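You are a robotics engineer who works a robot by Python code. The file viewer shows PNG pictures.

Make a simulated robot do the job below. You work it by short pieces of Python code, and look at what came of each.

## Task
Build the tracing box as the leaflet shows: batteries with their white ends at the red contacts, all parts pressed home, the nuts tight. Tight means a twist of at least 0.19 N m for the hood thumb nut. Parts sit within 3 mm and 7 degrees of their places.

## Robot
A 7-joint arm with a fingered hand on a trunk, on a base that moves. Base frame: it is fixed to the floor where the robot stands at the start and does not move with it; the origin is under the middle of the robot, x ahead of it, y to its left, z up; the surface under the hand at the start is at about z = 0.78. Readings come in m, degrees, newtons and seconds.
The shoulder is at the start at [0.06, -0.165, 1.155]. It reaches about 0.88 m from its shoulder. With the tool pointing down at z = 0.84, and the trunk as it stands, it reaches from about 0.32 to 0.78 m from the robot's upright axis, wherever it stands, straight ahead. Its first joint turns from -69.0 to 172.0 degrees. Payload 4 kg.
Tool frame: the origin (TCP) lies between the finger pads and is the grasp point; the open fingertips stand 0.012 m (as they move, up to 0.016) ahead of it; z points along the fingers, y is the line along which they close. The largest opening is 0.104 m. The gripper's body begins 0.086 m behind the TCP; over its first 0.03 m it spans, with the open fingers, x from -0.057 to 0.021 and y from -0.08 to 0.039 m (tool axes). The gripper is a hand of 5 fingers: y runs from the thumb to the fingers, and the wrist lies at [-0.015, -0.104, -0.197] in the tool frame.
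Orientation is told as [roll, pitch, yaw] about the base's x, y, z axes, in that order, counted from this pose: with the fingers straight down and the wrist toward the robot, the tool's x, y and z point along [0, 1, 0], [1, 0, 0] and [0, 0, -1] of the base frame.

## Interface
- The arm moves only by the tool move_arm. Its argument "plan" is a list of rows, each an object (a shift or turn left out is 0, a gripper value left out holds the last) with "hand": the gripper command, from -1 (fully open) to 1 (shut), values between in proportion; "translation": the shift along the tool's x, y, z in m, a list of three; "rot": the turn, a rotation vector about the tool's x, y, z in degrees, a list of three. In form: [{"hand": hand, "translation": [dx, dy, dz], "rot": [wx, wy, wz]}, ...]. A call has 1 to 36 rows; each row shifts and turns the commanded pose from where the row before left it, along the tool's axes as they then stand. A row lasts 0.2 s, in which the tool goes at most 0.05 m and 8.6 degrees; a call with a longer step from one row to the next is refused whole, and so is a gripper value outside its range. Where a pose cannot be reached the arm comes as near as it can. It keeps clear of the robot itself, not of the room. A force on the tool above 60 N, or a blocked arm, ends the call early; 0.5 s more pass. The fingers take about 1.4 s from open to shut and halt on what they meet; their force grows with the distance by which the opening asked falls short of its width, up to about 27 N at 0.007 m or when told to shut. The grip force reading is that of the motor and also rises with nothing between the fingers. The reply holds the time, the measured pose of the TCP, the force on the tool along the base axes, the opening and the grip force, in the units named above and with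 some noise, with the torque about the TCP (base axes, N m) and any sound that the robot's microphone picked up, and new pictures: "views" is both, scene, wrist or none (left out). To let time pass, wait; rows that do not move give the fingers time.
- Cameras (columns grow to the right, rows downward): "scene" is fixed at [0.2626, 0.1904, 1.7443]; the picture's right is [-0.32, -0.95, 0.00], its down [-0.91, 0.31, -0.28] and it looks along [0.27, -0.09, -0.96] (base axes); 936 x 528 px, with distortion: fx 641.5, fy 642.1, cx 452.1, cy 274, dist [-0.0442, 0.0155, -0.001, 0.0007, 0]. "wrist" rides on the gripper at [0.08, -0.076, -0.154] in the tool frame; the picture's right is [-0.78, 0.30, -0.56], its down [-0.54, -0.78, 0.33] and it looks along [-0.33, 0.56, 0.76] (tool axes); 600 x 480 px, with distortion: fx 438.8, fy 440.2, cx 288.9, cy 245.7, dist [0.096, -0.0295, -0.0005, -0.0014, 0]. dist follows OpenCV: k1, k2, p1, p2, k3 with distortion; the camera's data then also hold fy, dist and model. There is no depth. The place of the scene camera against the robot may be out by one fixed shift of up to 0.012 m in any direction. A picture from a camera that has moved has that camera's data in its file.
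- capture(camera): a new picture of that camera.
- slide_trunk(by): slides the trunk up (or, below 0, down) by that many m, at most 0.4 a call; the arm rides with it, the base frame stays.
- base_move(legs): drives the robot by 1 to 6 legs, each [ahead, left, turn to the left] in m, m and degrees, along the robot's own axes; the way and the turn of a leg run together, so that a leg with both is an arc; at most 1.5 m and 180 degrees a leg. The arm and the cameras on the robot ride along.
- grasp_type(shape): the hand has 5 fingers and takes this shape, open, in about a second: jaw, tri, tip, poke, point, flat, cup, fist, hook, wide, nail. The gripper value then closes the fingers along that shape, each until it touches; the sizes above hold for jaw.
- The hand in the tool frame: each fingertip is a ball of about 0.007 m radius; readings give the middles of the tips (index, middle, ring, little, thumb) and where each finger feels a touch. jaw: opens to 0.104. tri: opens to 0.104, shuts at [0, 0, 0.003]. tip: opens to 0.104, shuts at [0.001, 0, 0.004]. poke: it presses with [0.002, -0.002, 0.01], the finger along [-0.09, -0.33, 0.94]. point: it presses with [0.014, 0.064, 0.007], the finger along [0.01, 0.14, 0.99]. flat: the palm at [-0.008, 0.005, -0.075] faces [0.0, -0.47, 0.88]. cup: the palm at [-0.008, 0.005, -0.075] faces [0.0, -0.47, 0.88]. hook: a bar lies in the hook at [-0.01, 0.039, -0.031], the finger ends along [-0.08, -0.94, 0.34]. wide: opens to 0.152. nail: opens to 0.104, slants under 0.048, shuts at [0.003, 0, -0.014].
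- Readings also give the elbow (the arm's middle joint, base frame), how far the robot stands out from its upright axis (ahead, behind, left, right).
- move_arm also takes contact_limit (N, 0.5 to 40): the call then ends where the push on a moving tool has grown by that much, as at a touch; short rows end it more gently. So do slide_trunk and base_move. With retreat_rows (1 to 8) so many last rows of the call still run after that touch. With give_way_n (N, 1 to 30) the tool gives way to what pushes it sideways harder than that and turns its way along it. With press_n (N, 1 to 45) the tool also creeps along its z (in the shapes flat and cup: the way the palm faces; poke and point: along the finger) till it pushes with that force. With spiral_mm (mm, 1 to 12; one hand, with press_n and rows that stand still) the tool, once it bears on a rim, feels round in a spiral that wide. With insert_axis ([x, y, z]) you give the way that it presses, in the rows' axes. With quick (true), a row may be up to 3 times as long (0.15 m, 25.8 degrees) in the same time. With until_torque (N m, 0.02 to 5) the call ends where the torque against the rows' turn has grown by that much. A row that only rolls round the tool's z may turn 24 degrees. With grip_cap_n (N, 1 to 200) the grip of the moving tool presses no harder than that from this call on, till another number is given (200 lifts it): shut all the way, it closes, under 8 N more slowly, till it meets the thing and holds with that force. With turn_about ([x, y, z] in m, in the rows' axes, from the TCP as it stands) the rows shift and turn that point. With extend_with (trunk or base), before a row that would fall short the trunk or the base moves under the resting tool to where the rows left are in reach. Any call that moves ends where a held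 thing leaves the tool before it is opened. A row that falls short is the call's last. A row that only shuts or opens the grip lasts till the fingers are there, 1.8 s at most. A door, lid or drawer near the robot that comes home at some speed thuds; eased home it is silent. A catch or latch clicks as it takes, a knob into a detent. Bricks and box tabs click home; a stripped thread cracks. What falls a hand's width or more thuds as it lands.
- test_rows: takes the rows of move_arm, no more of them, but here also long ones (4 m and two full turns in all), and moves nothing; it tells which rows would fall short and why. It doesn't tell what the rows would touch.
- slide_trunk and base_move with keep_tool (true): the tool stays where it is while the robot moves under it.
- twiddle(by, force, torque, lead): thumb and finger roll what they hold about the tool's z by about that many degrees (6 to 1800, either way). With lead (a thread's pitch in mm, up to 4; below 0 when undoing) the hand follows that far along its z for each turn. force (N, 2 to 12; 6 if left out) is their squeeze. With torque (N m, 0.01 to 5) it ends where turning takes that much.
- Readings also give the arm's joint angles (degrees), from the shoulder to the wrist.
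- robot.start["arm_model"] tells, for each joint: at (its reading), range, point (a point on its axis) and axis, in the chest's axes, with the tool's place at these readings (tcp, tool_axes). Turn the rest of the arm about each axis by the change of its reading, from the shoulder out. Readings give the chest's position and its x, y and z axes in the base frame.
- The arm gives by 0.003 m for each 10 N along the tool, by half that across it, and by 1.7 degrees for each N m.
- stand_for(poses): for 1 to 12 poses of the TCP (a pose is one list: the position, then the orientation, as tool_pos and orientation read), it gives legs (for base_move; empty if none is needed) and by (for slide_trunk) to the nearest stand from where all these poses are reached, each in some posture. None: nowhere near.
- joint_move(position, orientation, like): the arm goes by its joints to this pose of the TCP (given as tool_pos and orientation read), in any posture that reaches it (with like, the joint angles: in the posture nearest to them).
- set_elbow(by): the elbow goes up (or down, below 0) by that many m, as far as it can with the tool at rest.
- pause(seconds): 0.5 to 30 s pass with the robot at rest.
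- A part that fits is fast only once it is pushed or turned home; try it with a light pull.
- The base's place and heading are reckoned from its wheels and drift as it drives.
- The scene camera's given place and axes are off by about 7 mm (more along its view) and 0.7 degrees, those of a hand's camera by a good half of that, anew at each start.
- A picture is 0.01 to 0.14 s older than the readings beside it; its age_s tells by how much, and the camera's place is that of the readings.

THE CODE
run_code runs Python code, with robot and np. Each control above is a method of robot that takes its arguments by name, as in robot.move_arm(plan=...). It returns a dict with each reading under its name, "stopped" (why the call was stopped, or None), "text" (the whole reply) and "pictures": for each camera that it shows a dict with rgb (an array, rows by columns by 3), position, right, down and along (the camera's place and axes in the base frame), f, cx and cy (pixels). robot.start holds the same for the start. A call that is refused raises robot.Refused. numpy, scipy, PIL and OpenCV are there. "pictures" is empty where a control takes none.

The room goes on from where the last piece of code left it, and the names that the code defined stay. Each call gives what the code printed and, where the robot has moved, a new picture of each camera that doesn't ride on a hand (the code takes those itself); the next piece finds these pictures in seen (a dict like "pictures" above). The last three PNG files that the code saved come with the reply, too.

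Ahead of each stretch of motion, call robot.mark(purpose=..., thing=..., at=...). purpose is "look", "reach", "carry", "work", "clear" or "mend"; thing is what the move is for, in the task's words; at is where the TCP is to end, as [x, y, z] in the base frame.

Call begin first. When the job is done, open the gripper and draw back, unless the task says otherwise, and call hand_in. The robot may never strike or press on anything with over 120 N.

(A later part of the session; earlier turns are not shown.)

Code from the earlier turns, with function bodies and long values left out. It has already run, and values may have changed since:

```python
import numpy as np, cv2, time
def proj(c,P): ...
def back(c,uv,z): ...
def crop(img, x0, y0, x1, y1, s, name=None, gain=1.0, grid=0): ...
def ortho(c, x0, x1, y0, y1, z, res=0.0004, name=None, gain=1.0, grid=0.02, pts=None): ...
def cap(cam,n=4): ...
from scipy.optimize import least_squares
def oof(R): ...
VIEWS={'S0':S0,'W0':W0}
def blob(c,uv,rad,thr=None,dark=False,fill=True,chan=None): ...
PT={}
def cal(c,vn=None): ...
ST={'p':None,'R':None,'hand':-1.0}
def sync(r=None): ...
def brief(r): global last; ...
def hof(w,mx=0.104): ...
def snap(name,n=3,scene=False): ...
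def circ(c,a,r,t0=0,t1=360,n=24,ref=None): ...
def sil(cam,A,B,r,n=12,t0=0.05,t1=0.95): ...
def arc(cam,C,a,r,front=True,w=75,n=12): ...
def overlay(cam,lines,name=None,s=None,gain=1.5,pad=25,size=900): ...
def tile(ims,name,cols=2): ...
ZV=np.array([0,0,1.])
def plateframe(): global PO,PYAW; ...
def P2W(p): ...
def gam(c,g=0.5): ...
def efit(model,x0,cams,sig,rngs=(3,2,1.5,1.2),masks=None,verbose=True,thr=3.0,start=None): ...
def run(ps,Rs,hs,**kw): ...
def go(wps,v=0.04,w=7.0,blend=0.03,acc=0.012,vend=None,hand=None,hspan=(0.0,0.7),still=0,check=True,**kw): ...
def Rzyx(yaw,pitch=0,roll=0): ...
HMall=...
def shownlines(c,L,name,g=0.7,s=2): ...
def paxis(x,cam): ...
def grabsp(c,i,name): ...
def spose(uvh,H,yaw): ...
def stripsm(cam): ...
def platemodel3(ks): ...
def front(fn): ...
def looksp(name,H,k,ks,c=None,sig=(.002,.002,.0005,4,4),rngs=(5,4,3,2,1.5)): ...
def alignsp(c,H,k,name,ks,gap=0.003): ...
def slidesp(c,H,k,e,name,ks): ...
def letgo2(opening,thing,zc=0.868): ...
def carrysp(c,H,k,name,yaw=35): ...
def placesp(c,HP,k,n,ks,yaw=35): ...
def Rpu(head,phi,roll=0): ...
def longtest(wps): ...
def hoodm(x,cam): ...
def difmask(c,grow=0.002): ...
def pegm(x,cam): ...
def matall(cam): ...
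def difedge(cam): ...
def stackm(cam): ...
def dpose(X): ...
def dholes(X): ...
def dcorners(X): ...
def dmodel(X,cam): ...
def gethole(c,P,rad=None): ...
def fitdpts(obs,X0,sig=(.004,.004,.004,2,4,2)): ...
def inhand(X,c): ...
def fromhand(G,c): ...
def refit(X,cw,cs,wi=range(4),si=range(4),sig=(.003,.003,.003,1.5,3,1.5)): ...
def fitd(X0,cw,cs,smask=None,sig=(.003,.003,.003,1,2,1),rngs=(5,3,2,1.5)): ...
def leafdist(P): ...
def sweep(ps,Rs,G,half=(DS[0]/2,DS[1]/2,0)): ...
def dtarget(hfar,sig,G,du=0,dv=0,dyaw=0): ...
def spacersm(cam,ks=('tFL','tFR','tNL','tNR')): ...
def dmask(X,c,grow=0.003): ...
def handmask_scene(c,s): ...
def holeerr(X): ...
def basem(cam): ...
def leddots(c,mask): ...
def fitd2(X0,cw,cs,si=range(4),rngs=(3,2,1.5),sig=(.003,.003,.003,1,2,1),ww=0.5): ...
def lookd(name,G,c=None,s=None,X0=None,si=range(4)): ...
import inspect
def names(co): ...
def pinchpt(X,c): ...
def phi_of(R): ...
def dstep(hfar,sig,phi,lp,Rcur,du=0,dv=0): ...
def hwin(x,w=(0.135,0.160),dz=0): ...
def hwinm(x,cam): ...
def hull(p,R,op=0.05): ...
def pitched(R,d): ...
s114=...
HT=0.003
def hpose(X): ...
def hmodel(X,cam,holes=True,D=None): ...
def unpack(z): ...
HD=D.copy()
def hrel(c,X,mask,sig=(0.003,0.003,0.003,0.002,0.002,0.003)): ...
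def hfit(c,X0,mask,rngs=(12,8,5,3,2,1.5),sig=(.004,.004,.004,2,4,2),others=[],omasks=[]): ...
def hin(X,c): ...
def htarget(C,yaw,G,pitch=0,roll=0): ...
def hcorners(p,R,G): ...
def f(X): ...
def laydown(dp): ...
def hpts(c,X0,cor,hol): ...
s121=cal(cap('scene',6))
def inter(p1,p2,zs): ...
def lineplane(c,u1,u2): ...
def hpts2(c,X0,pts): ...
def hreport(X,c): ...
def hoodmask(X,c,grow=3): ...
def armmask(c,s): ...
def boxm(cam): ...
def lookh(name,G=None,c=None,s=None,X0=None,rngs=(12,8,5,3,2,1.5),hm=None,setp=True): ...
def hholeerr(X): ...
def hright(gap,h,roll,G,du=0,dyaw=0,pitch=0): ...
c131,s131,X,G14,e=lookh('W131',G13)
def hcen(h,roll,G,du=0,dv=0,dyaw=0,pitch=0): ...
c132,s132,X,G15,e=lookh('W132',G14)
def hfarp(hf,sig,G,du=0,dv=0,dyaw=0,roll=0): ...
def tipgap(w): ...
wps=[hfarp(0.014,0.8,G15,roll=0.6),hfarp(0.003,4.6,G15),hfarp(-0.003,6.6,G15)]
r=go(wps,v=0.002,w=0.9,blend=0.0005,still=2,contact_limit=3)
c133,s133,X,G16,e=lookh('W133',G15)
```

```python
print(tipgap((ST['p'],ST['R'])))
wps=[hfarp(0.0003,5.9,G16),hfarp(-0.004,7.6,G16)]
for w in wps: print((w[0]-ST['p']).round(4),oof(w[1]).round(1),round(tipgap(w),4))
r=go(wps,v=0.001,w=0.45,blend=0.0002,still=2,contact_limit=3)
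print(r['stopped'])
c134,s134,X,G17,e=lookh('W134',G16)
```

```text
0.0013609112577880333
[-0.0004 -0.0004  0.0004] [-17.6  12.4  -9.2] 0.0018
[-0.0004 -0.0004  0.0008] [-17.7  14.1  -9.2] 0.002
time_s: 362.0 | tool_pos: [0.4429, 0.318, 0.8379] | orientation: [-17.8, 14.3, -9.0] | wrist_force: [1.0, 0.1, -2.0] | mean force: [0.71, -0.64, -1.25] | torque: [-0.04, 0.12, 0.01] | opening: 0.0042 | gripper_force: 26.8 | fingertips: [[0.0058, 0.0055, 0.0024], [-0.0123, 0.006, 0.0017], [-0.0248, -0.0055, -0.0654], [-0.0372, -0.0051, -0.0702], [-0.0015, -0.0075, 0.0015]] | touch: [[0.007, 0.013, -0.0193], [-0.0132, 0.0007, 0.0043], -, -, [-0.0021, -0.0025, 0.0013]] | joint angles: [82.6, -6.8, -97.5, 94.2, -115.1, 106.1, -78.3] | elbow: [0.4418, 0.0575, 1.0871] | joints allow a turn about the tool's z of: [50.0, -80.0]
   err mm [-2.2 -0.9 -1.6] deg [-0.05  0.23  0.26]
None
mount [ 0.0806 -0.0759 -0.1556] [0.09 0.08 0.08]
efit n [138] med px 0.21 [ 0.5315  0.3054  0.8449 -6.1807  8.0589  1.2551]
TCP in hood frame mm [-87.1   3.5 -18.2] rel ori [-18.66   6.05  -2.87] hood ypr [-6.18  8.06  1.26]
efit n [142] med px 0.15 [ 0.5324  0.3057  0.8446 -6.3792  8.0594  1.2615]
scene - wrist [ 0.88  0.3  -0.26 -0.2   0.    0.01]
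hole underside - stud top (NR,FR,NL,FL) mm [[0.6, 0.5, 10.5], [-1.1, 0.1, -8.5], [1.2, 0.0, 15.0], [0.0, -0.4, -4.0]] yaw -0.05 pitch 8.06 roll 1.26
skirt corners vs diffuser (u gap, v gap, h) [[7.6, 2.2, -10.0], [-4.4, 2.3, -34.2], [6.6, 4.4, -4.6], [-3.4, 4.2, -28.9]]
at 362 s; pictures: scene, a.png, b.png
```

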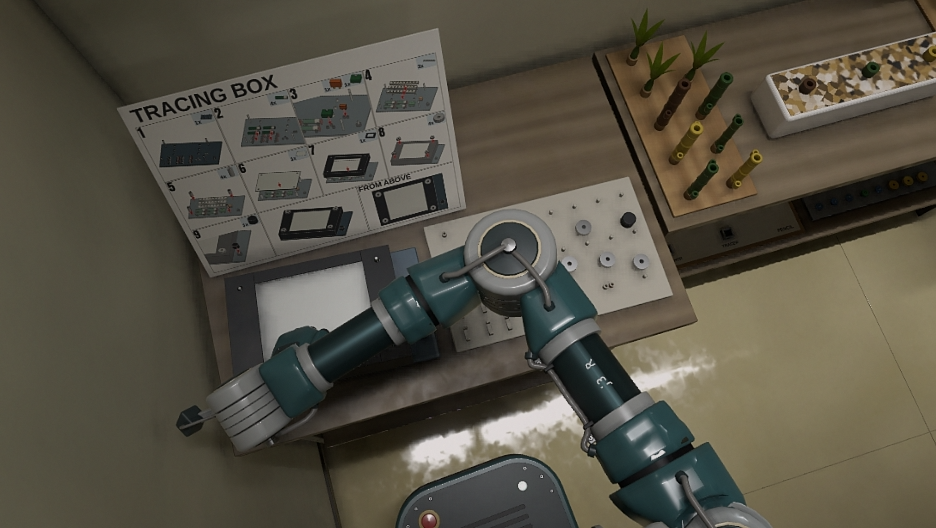

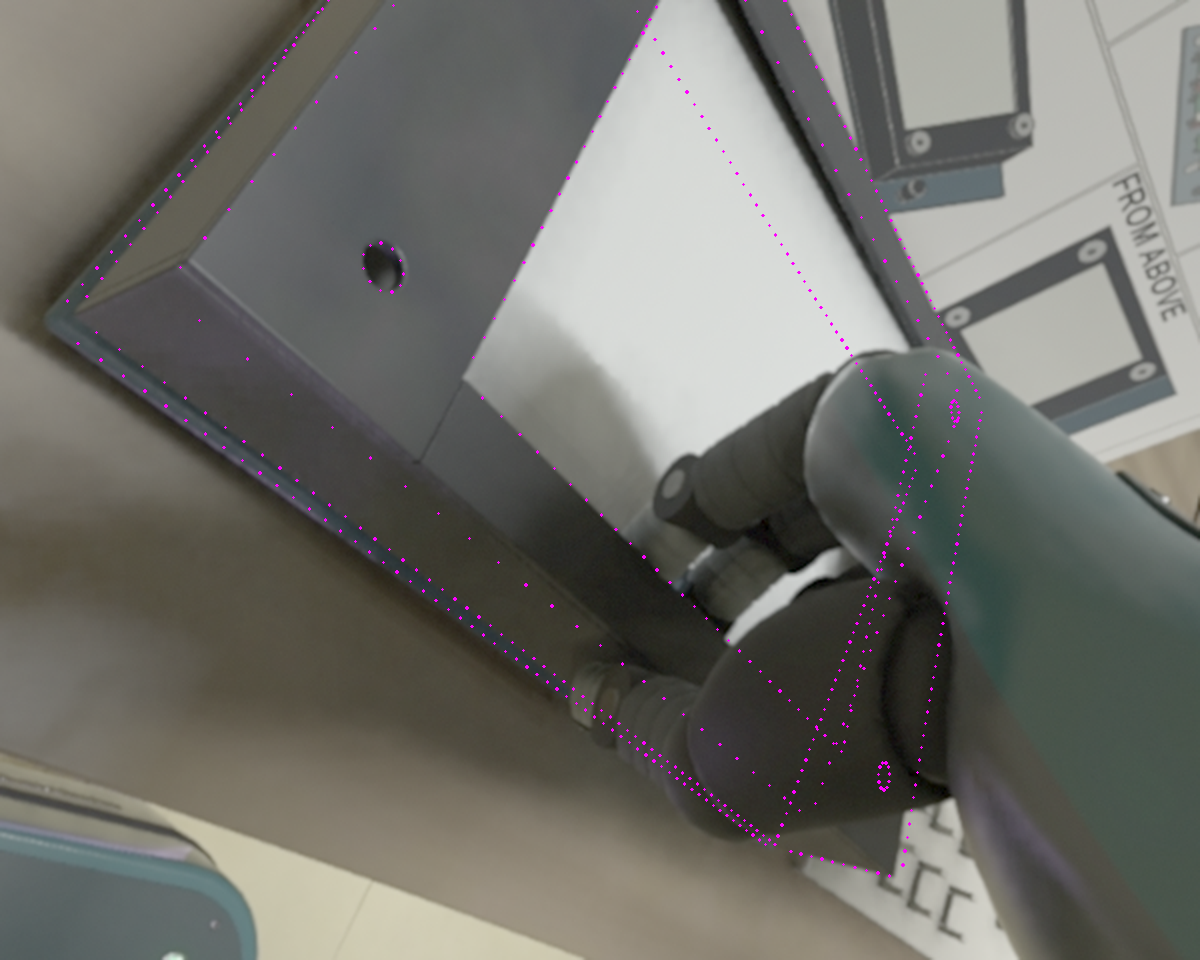

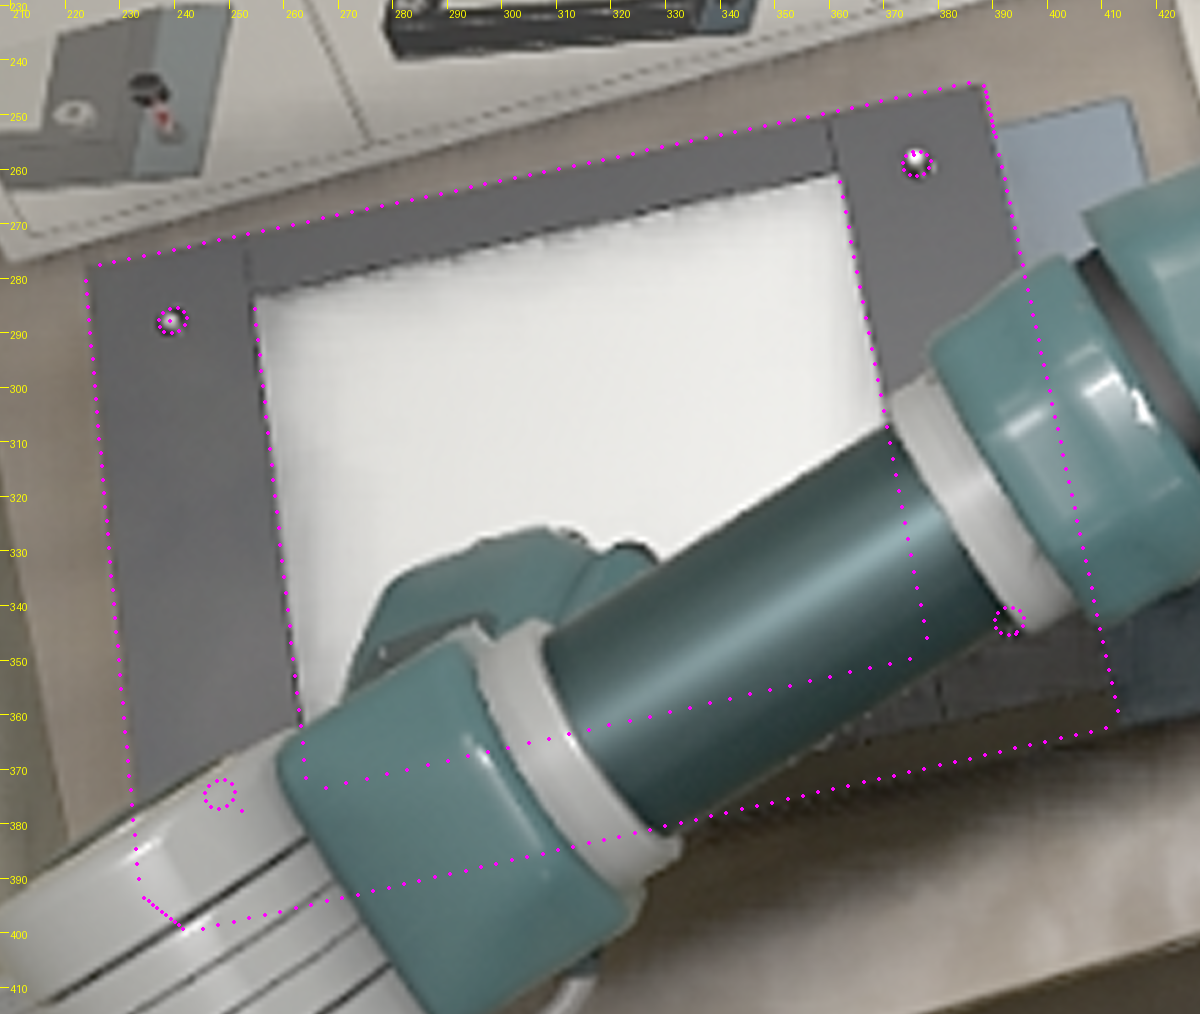

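```python
sync(); pa=ST['p'].copy(); Ra=ST['R'].copy()
ws=[0.006,0.010,0.014,0.018,0.022,0.026,0.030,0.035,0.040,0.040,0.040]
ps=[pa+[0,0,0.0075*max(0,w-0.004)/0.036] for w in ws]
r=run(ps,[Ra]*len(ws),[hof(w) for w in ws])
c135=cal(snap('W135',4)); s135=cal(cap('scene',6))
XHF=np.r_[P2W([0,0,0.0392]),PYAW,0,0]
shownlines(c135,hmodel(XHF,c135),'a.png',0.5); overlay(gam(s135,0.6),hmodel(XHF,s135),'b.png',gain=1.2,size=1200,pad=15)
```

```text
time_s: 365.2 | tool_pos: [0.4447, 0.3185, 0.8485] | orientation: [-17.7, 13.8, -9.0] | wrist_force: [0.7, 0.5, 5.3] | mean force: [-0.35, 0.53, 3.45] | torque: [0.02, -0.11, 0.01] | opening: 0.042 | gripper_force: 0.1 | fingertips: [[0.0083, 0.0303, 0.0034], [-0.0073, 0.0274, 0.0043], [-0.025, -0.0068, -0.0553], [-0.0358, -0.0082, -0.0621], [0.0002, -0.0288, 0.0031]] | touch: [[0.0134, 0.0323, 0.0124], -, -, -, -] | joint angles: [83.5, -6.6, -96.7, 94.6, -114.5, 106.7, -78.4] | elbow: [0.4422, 0.0591, 1.092] | joints allow a turn about the tool's z of: [50.0, -80.0]
   err mm [1.8 0.5 3.1] deg [ 0.02 -0.51 -0.02]
mount [ 0.0805 -0.0761 -0.1548] [-0.04  0.02  0.01]
at 365 s; pictures: scene, a.png, b.png
```

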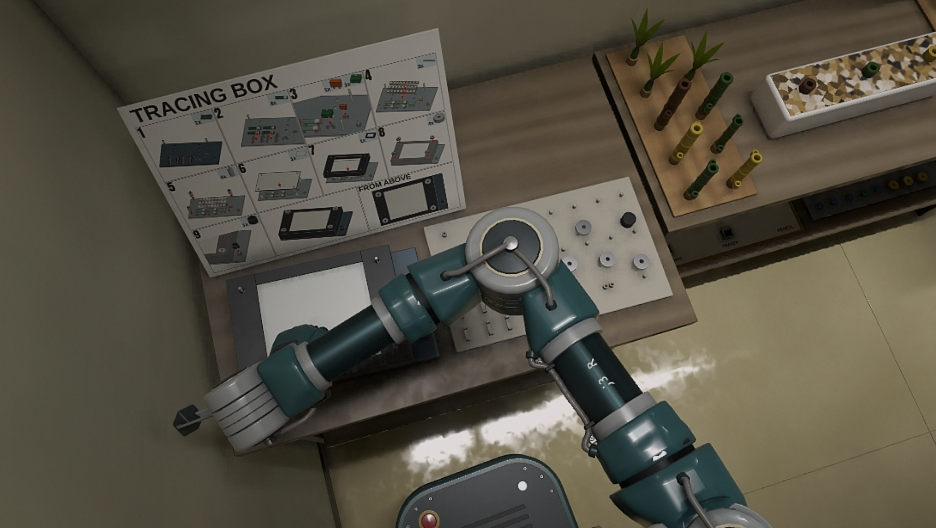

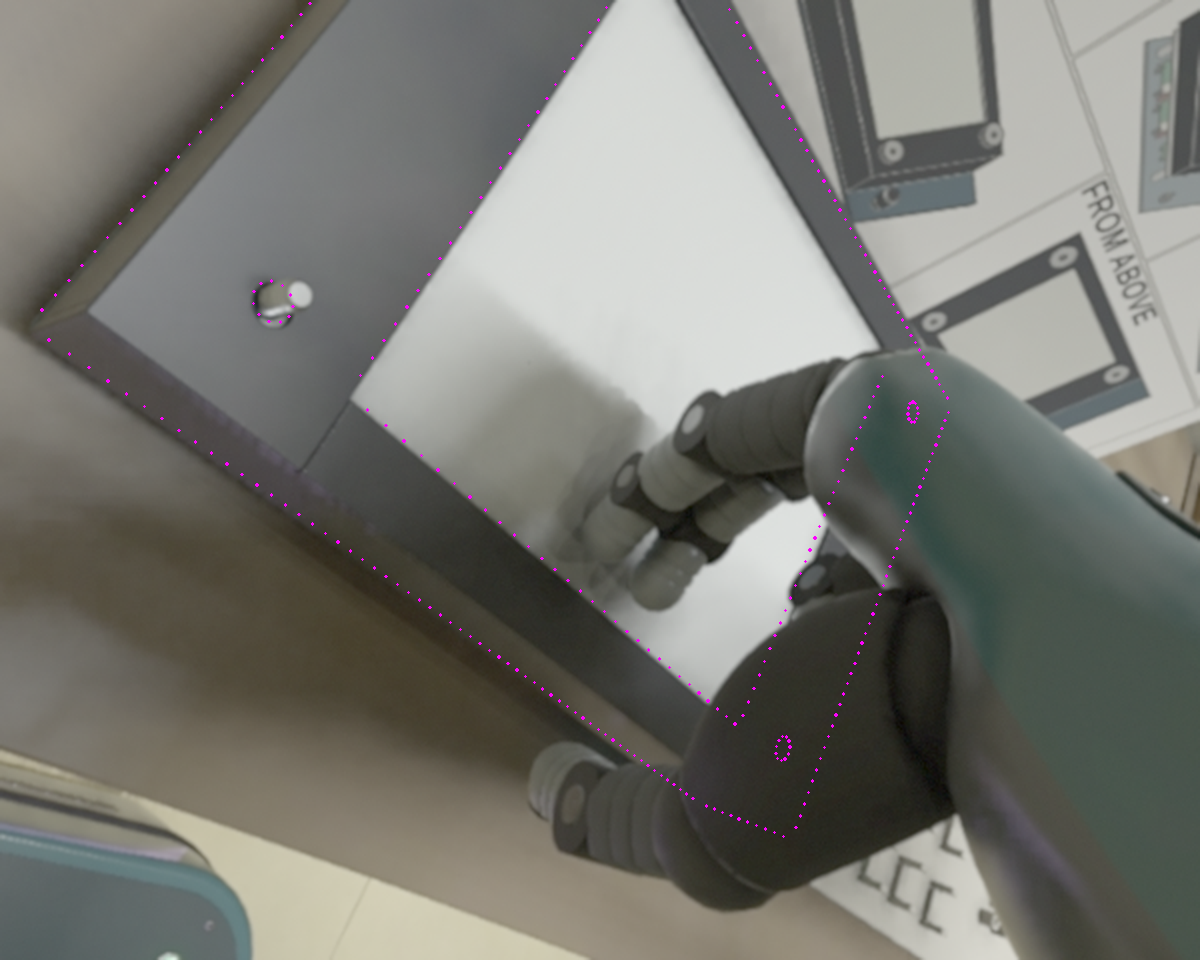

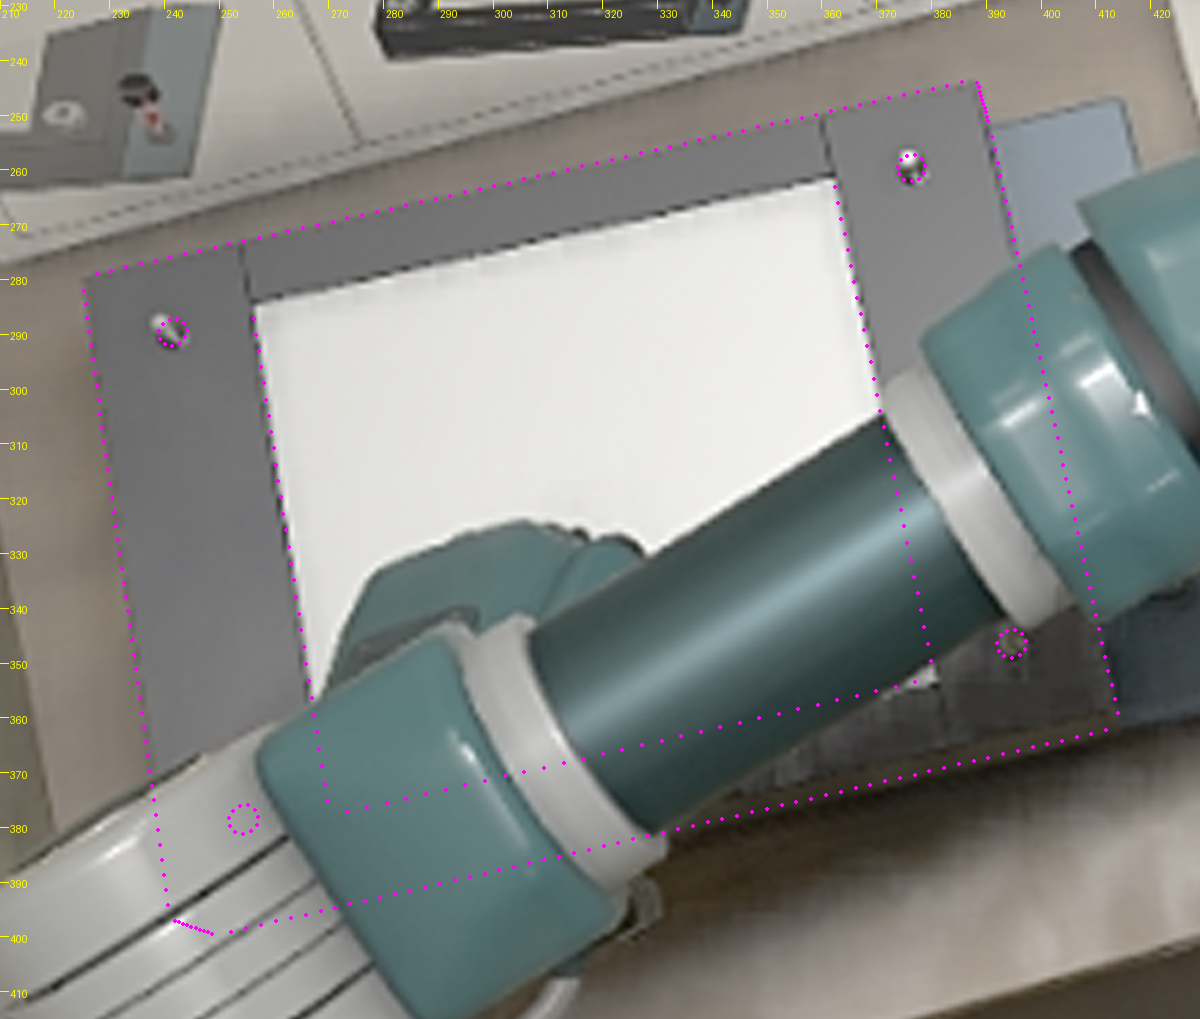

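```python
NUT0=[(0.4925,-0.081),(0.543,-0.128),(0.478,-0.140),(0.457,-0.188)]; KN0=(0.527,-0.197)
res=[]
for k in VIEWS:
    if k[0]!='W': continue
    c=cal(VIEWS[k])
    for i,q in enumerate(NUT0+[KN0]):
        P=np.r_[q,0.796]; d=P-c['position']; 
        if d@np.array(c['along'])/np.linalg.norm(d)<0.75: continue
        u=proj(c,P)
        if 25<u[0]<575 and 25<u[1]<455 and not HMall[int(u[1]),int(u[0])] and np.linalg.norm(d)<0.27: res.append((i,k,round(np.linalg.norm(d),2),round(np.degrees(np.arcsin(-d[2]/np.linalg.norm(d))))))
print(sorted(res))
```

```text
[(0, 'W100', np.float64(0.27), 49), (0, 'W101', np.float64(0.26), 46), (0, 'W101b', np.float64(0.25), 45), (0, 'W104', np.float64(0.24), 53), (0, 'W105', np.float64(0.24), 52), (0, 'W54', np.float64(0.24), 56), (0, 'W55', np.float64(0.22), 52), (0, 'W56', np.float64(0.22), 52), (0, 'W88', np.float64(0.21), 73), (0, 'W89', np.float64(0.19), 71), (0, 'W89b', np.float64(0.19), 71), (0, 'W94', np.float64(0.23), 63), (0, 'W95', np.float64(0.21), 61), (0, 'W95b', np.float64(0.21), 61), (0, 'W97', np.float64(0.25), 56), (0, 'W98', np.float64(0.23), 53), (0, 'W98b', np.float64(0.23), 52), (1, 'W100', np.float64(0.25), 53), (1, 'W101', np.float64(0.24), 49), (1, 'W101b', np.float64(0.24), 49), (1, 'W104', np.float64(0.21), 64), (1, 'W106', np.float64(0.2), 55), (1, 'W107', np.float64(0.21), 45), (1, 'W55', np.float64(0.26), 40), (1, 'W56', np.float64(0.26), 40), (1, 'W88', np.float64(0.22), 69), (1, 'W89', np.float64(0.2), 67), (1, 'W89b', np.float64(0.2), 66), (1, 'W94', np.float64(0.22), 64), (1, 'W95', np.float64(0.21), 63), (1, 'W95b', np.float64(0.2), 62), (1, 'W97', np.float64(0.24), 59), (1, 'W98', np.float64(0.22), 56), (1, 'W98b', np.float64(0.22), 56), (2, 'W100', np.float64(0.23), 60), (2, 'W101', np.float64(0.22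), 57), (2, 'W101b', np.float64(0.21), 57), (2, 'W103', np.float64(0.23), 68), (2, 'W94', np.float64(0.21), 78), (2, 'W95b', np.float64(0.18), 77), (2, 'W97', np.float64(0.22), 70), (2, 'W98', np.float64(0.2), 67), (2, 'W98b', np.float64(0.2), 66), (4, 'W100', np.float64(0.22), 65), (4, 'W101', np.float64(0.21), 63), (4, 'W101b', np.float64(0.2), 63), (4, 'W103', np.float64(0.22), 78), (4, 'W104', np.float64(0.19), 83), (4, 'W105', np.float64(0.19), 83), (4, 'W97', np.float64(0.22), 70), (4, 'W98', np.float64(0.2), 69), (4, 'W98b', np.float64(0.19), 68)]
at 365 s; pictures: none, as the robot has not moved
```

```python
def zoomat(c,P,r=40,s=5,g=0.8):
    u=proj(c,np.array(P,float)); x,y=int(u[0]),int(u[1]); return crop(gam(c,g)['rgb'],x-r,y-r,x+r,y+r,s)
ims=[zoomat(cal(VIEWS[k]),np.r_[(NUT0+[KN0])[i],0.797],42,4) for i,k in [(0,'W89'),(0,'W55'),(0,'W101'),(1,'W107'),(1,'W56'),(2,'W95b'),(2,'W101'),(4,'W104'),(4,'W101')]]
tile(ims,'a.png',cols=3)
ortho(gam(s121,0.8),0.41,0.62,-0.26,-0.03,0.797,res=0.00025,name='b.png')
ortho(gam(s135,0.8),0.41,0.62,-0.26,-0.03,0.797,res=0.00025,name='b.png')
```

```text
at 365 s; pictures: a.png, b.png
```

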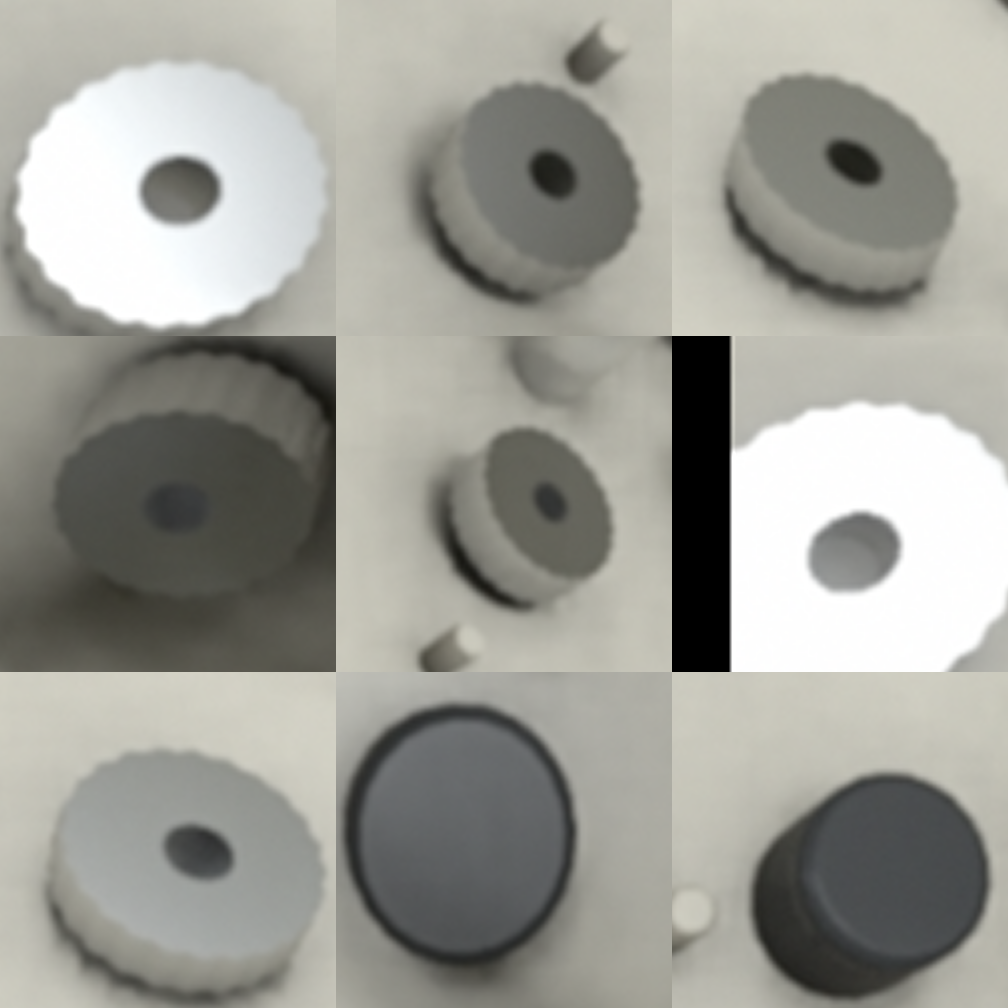

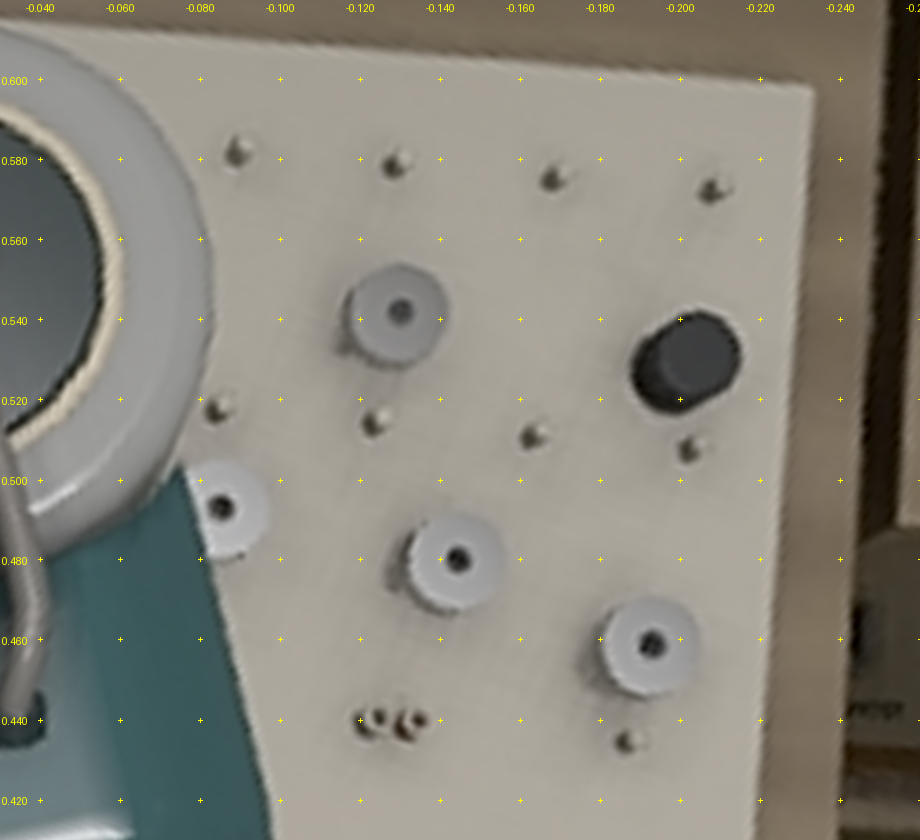

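```python
def holec(c,P,rad=0.003,dark=True):
    u=proj(c,np.array(P,float)); rp=rad*c['f']/np.linalg.norm(P-c['position'])
    n=blob(c,u,rp*2.6,dark=dark); 
    return blob(c,n,rp*1.5,dark=dark) if n is not None else None
NV={0:['W89','W55','W101','W104','W95','W98','W54'],1:['W107','W56','W89','W101','W104','W95','W98'],2:['W95b','W101','W103','W98','W94']}
for i,ks in NV.items():
    P=np.r_[NUT0[i],0.799]; obs=[]
    for k in ks:
        c=cal(VIEWS[k]); u=holec(c,P)
        if u is not None: obs.append((c,np.array(u)))
    sN=s114 if i!=1 else s135
    obs.append((sN,np.array(holec(sN,P+[0.001,-0.002,0]))))
    f=lambda P:np.ravel([(proj(c,P)-u)*np.linalg.norm(P-c['position'])/c['f']*1000 for c,u in obs])
    o=least_squares(f,P,x_scale=0.001,loss='soft_l1'); print(i,o.x.round(4),f(o.x).round(1))
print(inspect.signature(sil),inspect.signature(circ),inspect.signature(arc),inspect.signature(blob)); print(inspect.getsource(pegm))
print({k:np.round(v,4) for k,v in PT.items()})
```

```text
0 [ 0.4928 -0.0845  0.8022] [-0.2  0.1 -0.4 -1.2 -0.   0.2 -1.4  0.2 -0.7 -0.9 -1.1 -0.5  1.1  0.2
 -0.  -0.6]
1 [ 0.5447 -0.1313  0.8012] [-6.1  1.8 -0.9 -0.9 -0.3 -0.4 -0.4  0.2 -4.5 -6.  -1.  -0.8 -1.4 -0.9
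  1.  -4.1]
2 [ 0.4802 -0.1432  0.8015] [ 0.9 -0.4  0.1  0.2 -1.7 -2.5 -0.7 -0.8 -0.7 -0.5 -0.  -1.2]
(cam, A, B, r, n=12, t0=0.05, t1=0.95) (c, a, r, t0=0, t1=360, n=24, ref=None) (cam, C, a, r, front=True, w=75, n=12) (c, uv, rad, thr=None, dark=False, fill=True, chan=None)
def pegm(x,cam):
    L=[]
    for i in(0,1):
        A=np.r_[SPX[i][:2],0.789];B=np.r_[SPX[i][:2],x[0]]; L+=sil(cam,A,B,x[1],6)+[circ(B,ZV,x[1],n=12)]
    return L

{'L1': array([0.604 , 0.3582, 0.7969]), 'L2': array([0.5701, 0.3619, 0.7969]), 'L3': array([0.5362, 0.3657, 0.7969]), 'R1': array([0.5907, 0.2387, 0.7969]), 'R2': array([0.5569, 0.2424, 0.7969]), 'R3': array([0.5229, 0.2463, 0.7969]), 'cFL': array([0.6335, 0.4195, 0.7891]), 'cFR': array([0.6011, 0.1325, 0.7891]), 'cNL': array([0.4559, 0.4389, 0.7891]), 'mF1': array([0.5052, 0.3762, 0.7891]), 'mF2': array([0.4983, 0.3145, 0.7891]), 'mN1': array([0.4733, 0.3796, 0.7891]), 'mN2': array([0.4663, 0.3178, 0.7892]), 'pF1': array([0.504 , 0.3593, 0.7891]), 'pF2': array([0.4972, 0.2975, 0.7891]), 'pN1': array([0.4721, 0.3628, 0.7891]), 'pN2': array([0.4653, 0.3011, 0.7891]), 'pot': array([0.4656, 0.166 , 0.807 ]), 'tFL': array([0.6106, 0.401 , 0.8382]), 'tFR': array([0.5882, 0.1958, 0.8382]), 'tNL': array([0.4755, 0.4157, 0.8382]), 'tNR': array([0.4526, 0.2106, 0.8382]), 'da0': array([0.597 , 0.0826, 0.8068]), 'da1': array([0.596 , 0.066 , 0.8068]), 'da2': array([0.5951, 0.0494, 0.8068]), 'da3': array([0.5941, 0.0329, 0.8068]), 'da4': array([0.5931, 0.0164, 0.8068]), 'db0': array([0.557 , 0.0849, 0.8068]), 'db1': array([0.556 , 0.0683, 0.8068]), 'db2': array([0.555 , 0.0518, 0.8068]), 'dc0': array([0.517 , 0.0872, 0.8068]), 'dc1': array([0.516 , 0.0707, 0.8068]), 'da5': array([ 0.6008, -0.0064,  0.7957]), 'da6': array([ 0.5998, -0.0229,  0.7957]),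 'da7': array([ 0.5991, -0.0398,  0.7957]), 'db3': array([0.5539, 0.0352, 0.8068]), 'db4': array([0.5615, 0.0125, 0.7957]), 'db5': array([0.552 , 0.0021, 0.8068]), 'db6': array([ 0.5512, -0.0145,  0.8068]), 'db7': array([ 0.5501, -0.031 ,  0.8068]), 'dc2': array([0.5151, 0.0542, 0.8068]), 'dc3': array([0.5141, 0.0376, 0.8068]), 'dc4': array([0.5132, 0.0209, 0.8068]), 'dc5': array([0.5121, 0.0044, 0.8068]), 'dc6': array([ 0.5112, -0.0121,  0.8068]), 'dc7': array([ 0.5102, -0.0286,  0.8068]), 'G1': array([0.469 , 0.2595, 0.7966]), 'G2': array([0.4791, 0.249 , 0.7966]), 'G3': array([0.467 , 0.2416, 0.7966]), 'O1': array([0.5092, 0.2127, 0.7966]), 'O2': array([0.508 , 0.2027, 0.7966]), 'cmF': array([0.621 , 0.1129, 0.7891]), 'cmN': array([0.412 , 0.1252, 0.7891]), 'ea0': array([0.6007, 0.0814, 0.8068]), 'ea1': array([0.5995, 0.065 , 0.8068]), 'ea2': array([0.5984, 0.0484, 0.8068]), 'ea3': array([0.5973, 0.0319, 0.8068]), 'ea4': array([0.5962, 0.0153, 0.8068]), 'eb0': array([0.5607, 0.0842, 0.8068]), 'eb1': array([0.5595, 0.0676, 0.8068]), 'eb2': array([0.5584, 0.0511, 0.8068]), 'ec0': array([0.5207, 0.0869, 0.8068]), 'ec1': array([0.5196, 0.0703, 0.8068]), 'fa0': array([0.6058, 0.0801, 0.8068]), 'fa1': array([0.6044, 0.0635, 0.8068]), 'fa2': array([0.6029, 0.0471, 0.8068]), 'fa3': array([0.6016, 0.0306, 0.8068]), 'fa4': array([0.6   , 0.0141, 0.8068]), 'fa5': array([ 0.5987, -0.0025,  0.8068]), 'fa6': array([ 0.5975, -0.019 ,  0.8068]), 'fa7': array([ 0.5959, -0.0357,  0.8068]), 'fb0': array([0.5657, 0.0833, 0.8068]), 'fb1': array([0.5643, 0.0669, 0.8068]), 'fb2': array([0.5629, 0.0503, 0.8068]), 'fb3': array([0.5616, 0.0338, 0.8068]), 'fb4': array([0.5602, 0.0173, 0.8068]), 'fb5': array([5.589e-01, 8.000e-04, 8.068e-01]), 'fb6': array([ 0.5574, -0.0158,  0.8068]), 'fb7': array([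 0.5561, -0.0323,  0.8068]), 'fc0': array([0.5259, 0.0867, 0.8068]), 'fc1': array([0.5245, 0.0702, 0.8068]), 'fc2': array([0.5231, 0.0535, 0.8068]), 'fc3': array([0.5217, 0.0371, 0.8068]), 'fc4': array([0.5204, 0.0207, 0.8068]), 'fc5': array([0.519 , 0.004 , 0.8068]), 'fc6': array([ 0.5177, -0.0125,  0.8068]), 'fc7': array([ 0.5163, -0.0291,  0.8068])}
at 365 s; pictures: none, as the robot has not moved
```

```python
nl_old=np.array([-0.86983396,0.03740962,0.49192418]); BR_old=np.array([0.64432625,0.03074556,0.785])
def onleaf(c,uv):
    d=back(c,np.array(uv,float),0.8)-c['position']; return c['position']+d*((BR_old-c['position'])@nl_old)/(d@nl_old)
def bestviews(P,n=3,lim=113):
    res=[]
    for k in VIEWS:
        if k[0]!='W' or int(''.join(ch for ch in k if ch.isdigit()))>lim: continue
        c=cal(VIEWS[k]); d=P-c['position']
        if d@np.array(c['along'])/np.linalg.norm(d)<0.75: continue
        u=proj(c,P)
        if 35<u[0]<565 and 35<u[1]<445 and not HMall[int(u[1]),int(u[0])]: res.append((np.linalg.norm(d),k,np.degrees(np.arcsin(-d[2]/np.linalg.norm(d)))))
    return res
ims=[]
for uv,r_,s_ in(((438,113),34,6),((425,148),68,3),((238,240),68,3)):
    P=onleaf(s114,uv); b_=sorted(bestviews(P))[:2]; print(P,b_)
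    for d_,k,_ in b_: ims.append(zoomat(cal(VIEWS[k]),P,r_,s_,1.0))
tile(ims,'a.png',cols=3)
ims=[]
for i in range(4):
    P=np.r_[[(0.4928,-0.0845),(0.5435,-0.129),(0.4802,-0.1432),(0.459,-0.191)][i],0.797]; b_=sorted(bestviews(P,lim=140),key=lambda t:t[2]+t[0]*40)[:2]; print(b_)
    for d_,k,_ in b_: ims.append(zoomat(cal(VIEWS[k]),P,28,6,0.8))
tile(ims,'b.png',cols=4)
```

```text
[0.73100471 0.04515753 0.93717127] [(np.float64(0.565748275268994), 'W0', np.float64(24.519639716187314))]
[0.70726944 0.07484153 0.8929445 ] [(np.float64(0.3320168278241603), 'W89b', np.float64(14.30332865816219)), (np.float64(0.3321307980026636), 'W89', np.float64(14.795555073121406))]
[0.68695236 0.38549414 0.83339492] [(np.float64(0.21443346071114272), 'W87', np.float64(36.85029349949086)), (np.float64(0.2172417953907429), 'W78', np.float64(38.946670726089884))]
[(np.float64(0.2500079117904024), 'W101b', np.float64(45.64195264404807)), (np.float64(0.2534049622236678), 'W101', np.float64(45.90124012000818))]
[(np.float64(0.26366589904881726), 'W55', np.float64(40.10681972653514)), (np.float64(0.2639270718527029), 'W56', np.float64(40.17043562131763))]
[(np.float64(0.21242089740787523), 'W101b', np.float64(57.298691317287265)), (np.float64(0.21597612939219638), 'W101', np.float64(57.41525572985367))]
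[(np.float64(0.6164484528958026), 'W0', np.float64(37.463651363964246))]
at 365 s; pictures: a.png, b.png
```

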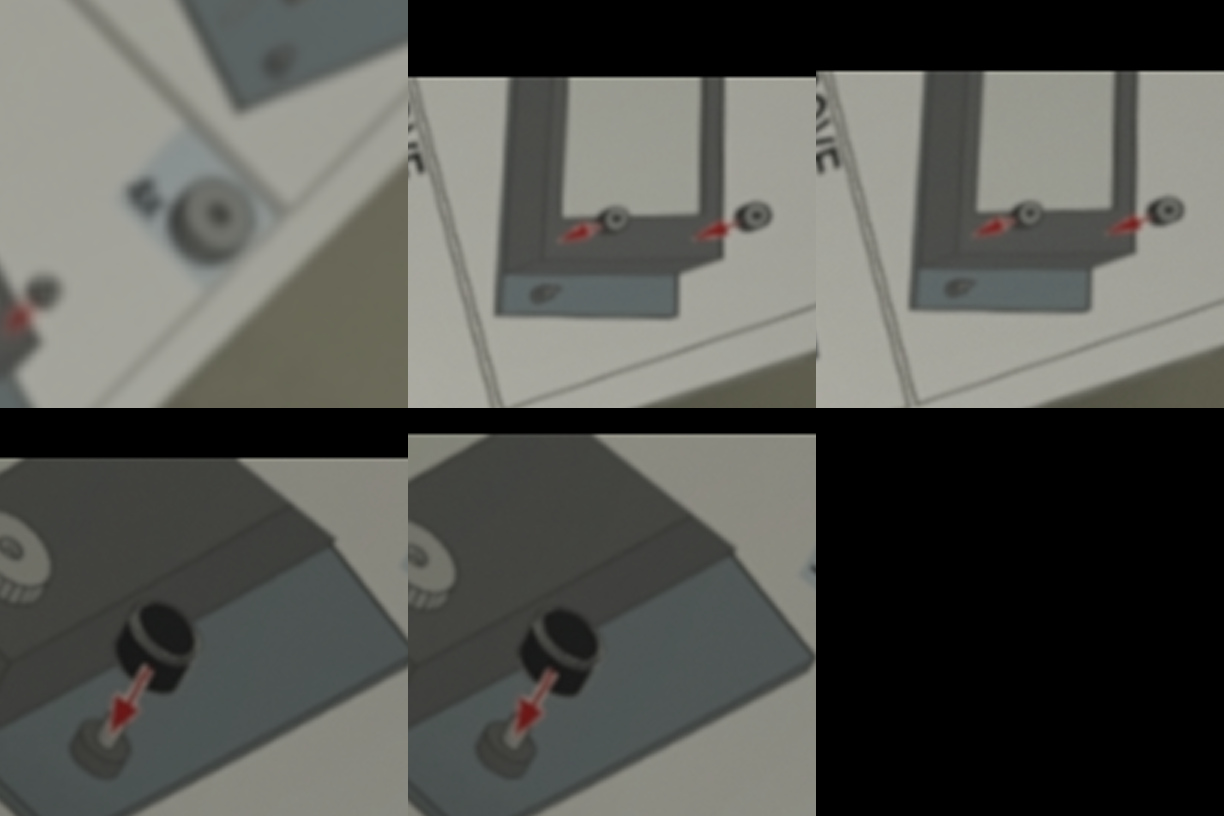

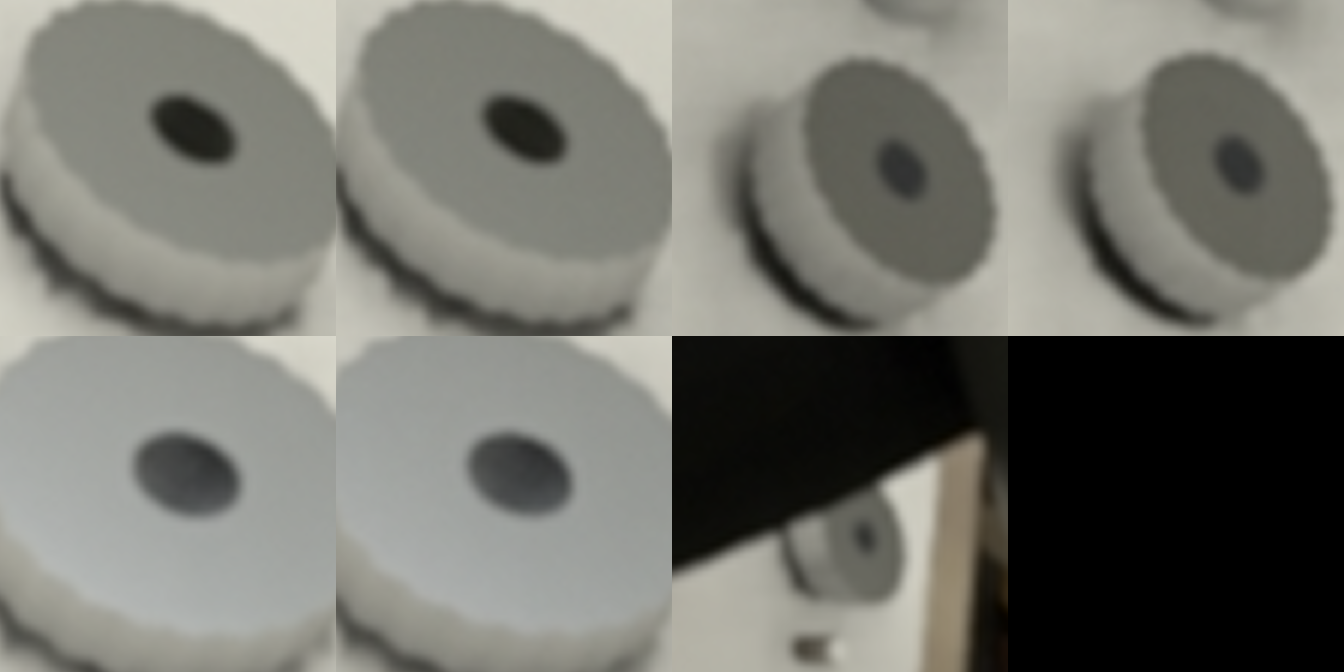

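```python
NR_=0.012; NH=0.009
def cylm(C,ax,r,h,cam,hole=0.003,n=40):
    C=np.array(C,float); L=[circ(C,ax,r,n=n)]+sil(cam,C-ax*h,C,r,5)
    d=cam['position']-C; d=d-ax*(d@ax); d/=np.linalg.norm(d); e=np.cross(ax,d); t=np.radians(np.linspace(-70,70,16))
    L.append(C-ax*h+r*(np.outer(np.cos(t),d)+np.outer(np.sin(t),e)))
    if hole: L.append(circ(C,ax,hole,n=14))
    return L
ims=[]
for k,P in (('W101',(0.4928,-0.0845)),('W56',(0.5435,-0.129)),('W55',(0.4928,-0.0845)),('W101',(0.4802,-0.1432)),('W107',(0.5435,-0.129)),('W98',(0.5435,-0.129))):
    c=cal(VIEWS[k]); u=holec(c,np.r_[P,0.802]); P=back(c,np.array(u),0.802) if k not in('W107','W98') else np.r_[P,0.802]
    m=lambda x,cam:cylm(np.r_[x[:2],0.802],ZV,x[2],x[3],cam,x[4])
    x=efit(m,[P[0],P[1],0.012,0.009,0.003],[gam(c,0.7)],[0.002,0.002,0.001,0.002,0.0005],rngs=(4,3,2,1.5),thr=1.5)
    ims.append(overlay(gam(c,0.7),m(x,c),gain=1.1,size=420,pad=8))
tile(ims,'a.png',cols=3)
KV=['W101','W104','W98','W103']; obs=[cal(VIEWS[k]) for k in KV]
m=lambda x,cam:cylm(x[:3],ZV,x[3],x[2]-0.789,cam,0)[1:]+[arc(cam,np.array(x[:3])-[0,0,0.001],ZV,x[3],front=False)]
x=efit(m,[0.528,-0.199,0.808,0.0105],[gam(c,0.7) for c in obs]+[gam(s135,0.7)],[0.002,0.002,0.003,0.001],rngs=(6,4,3,2),thr=2); KN=x.copy()
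tile([overlay(gam(c,0.7),m(x,c),gain=1.1,size=420,pad=8) for c in obs+[s135]],'b.png',cols=3)
```

```text
efit n [80] med px 0.24 [ 0.4929 -0.0842  0.0123  0.0112  0.003 ]
efit n [79] med px 0.13 [ 0.5436 -0.1321  0.0121  0.0113  0.003 ]
efit n [79] med px 0.13 [ 0.4919 -0.0854  0.0121  0.0079  0.003 ]
efit n [77] med px 0.25 [ 0.4799 -0.1435  0.0124  0.0072  0.0032]
efit n [34] med px 0.26 [ 0.5438 -0.1279  0.0123  0.011   0.0028]
efit n [79] med px 0.25 [ 0.5456 -0.1325  0.0124  0.0105  0.0032]
efit n [38, 33, 18, 38, 38] med px 0.56 [ 0.5295 -0.2021  0.8075  0.0104]
at 365 s; pictures: a.png, b.png
```

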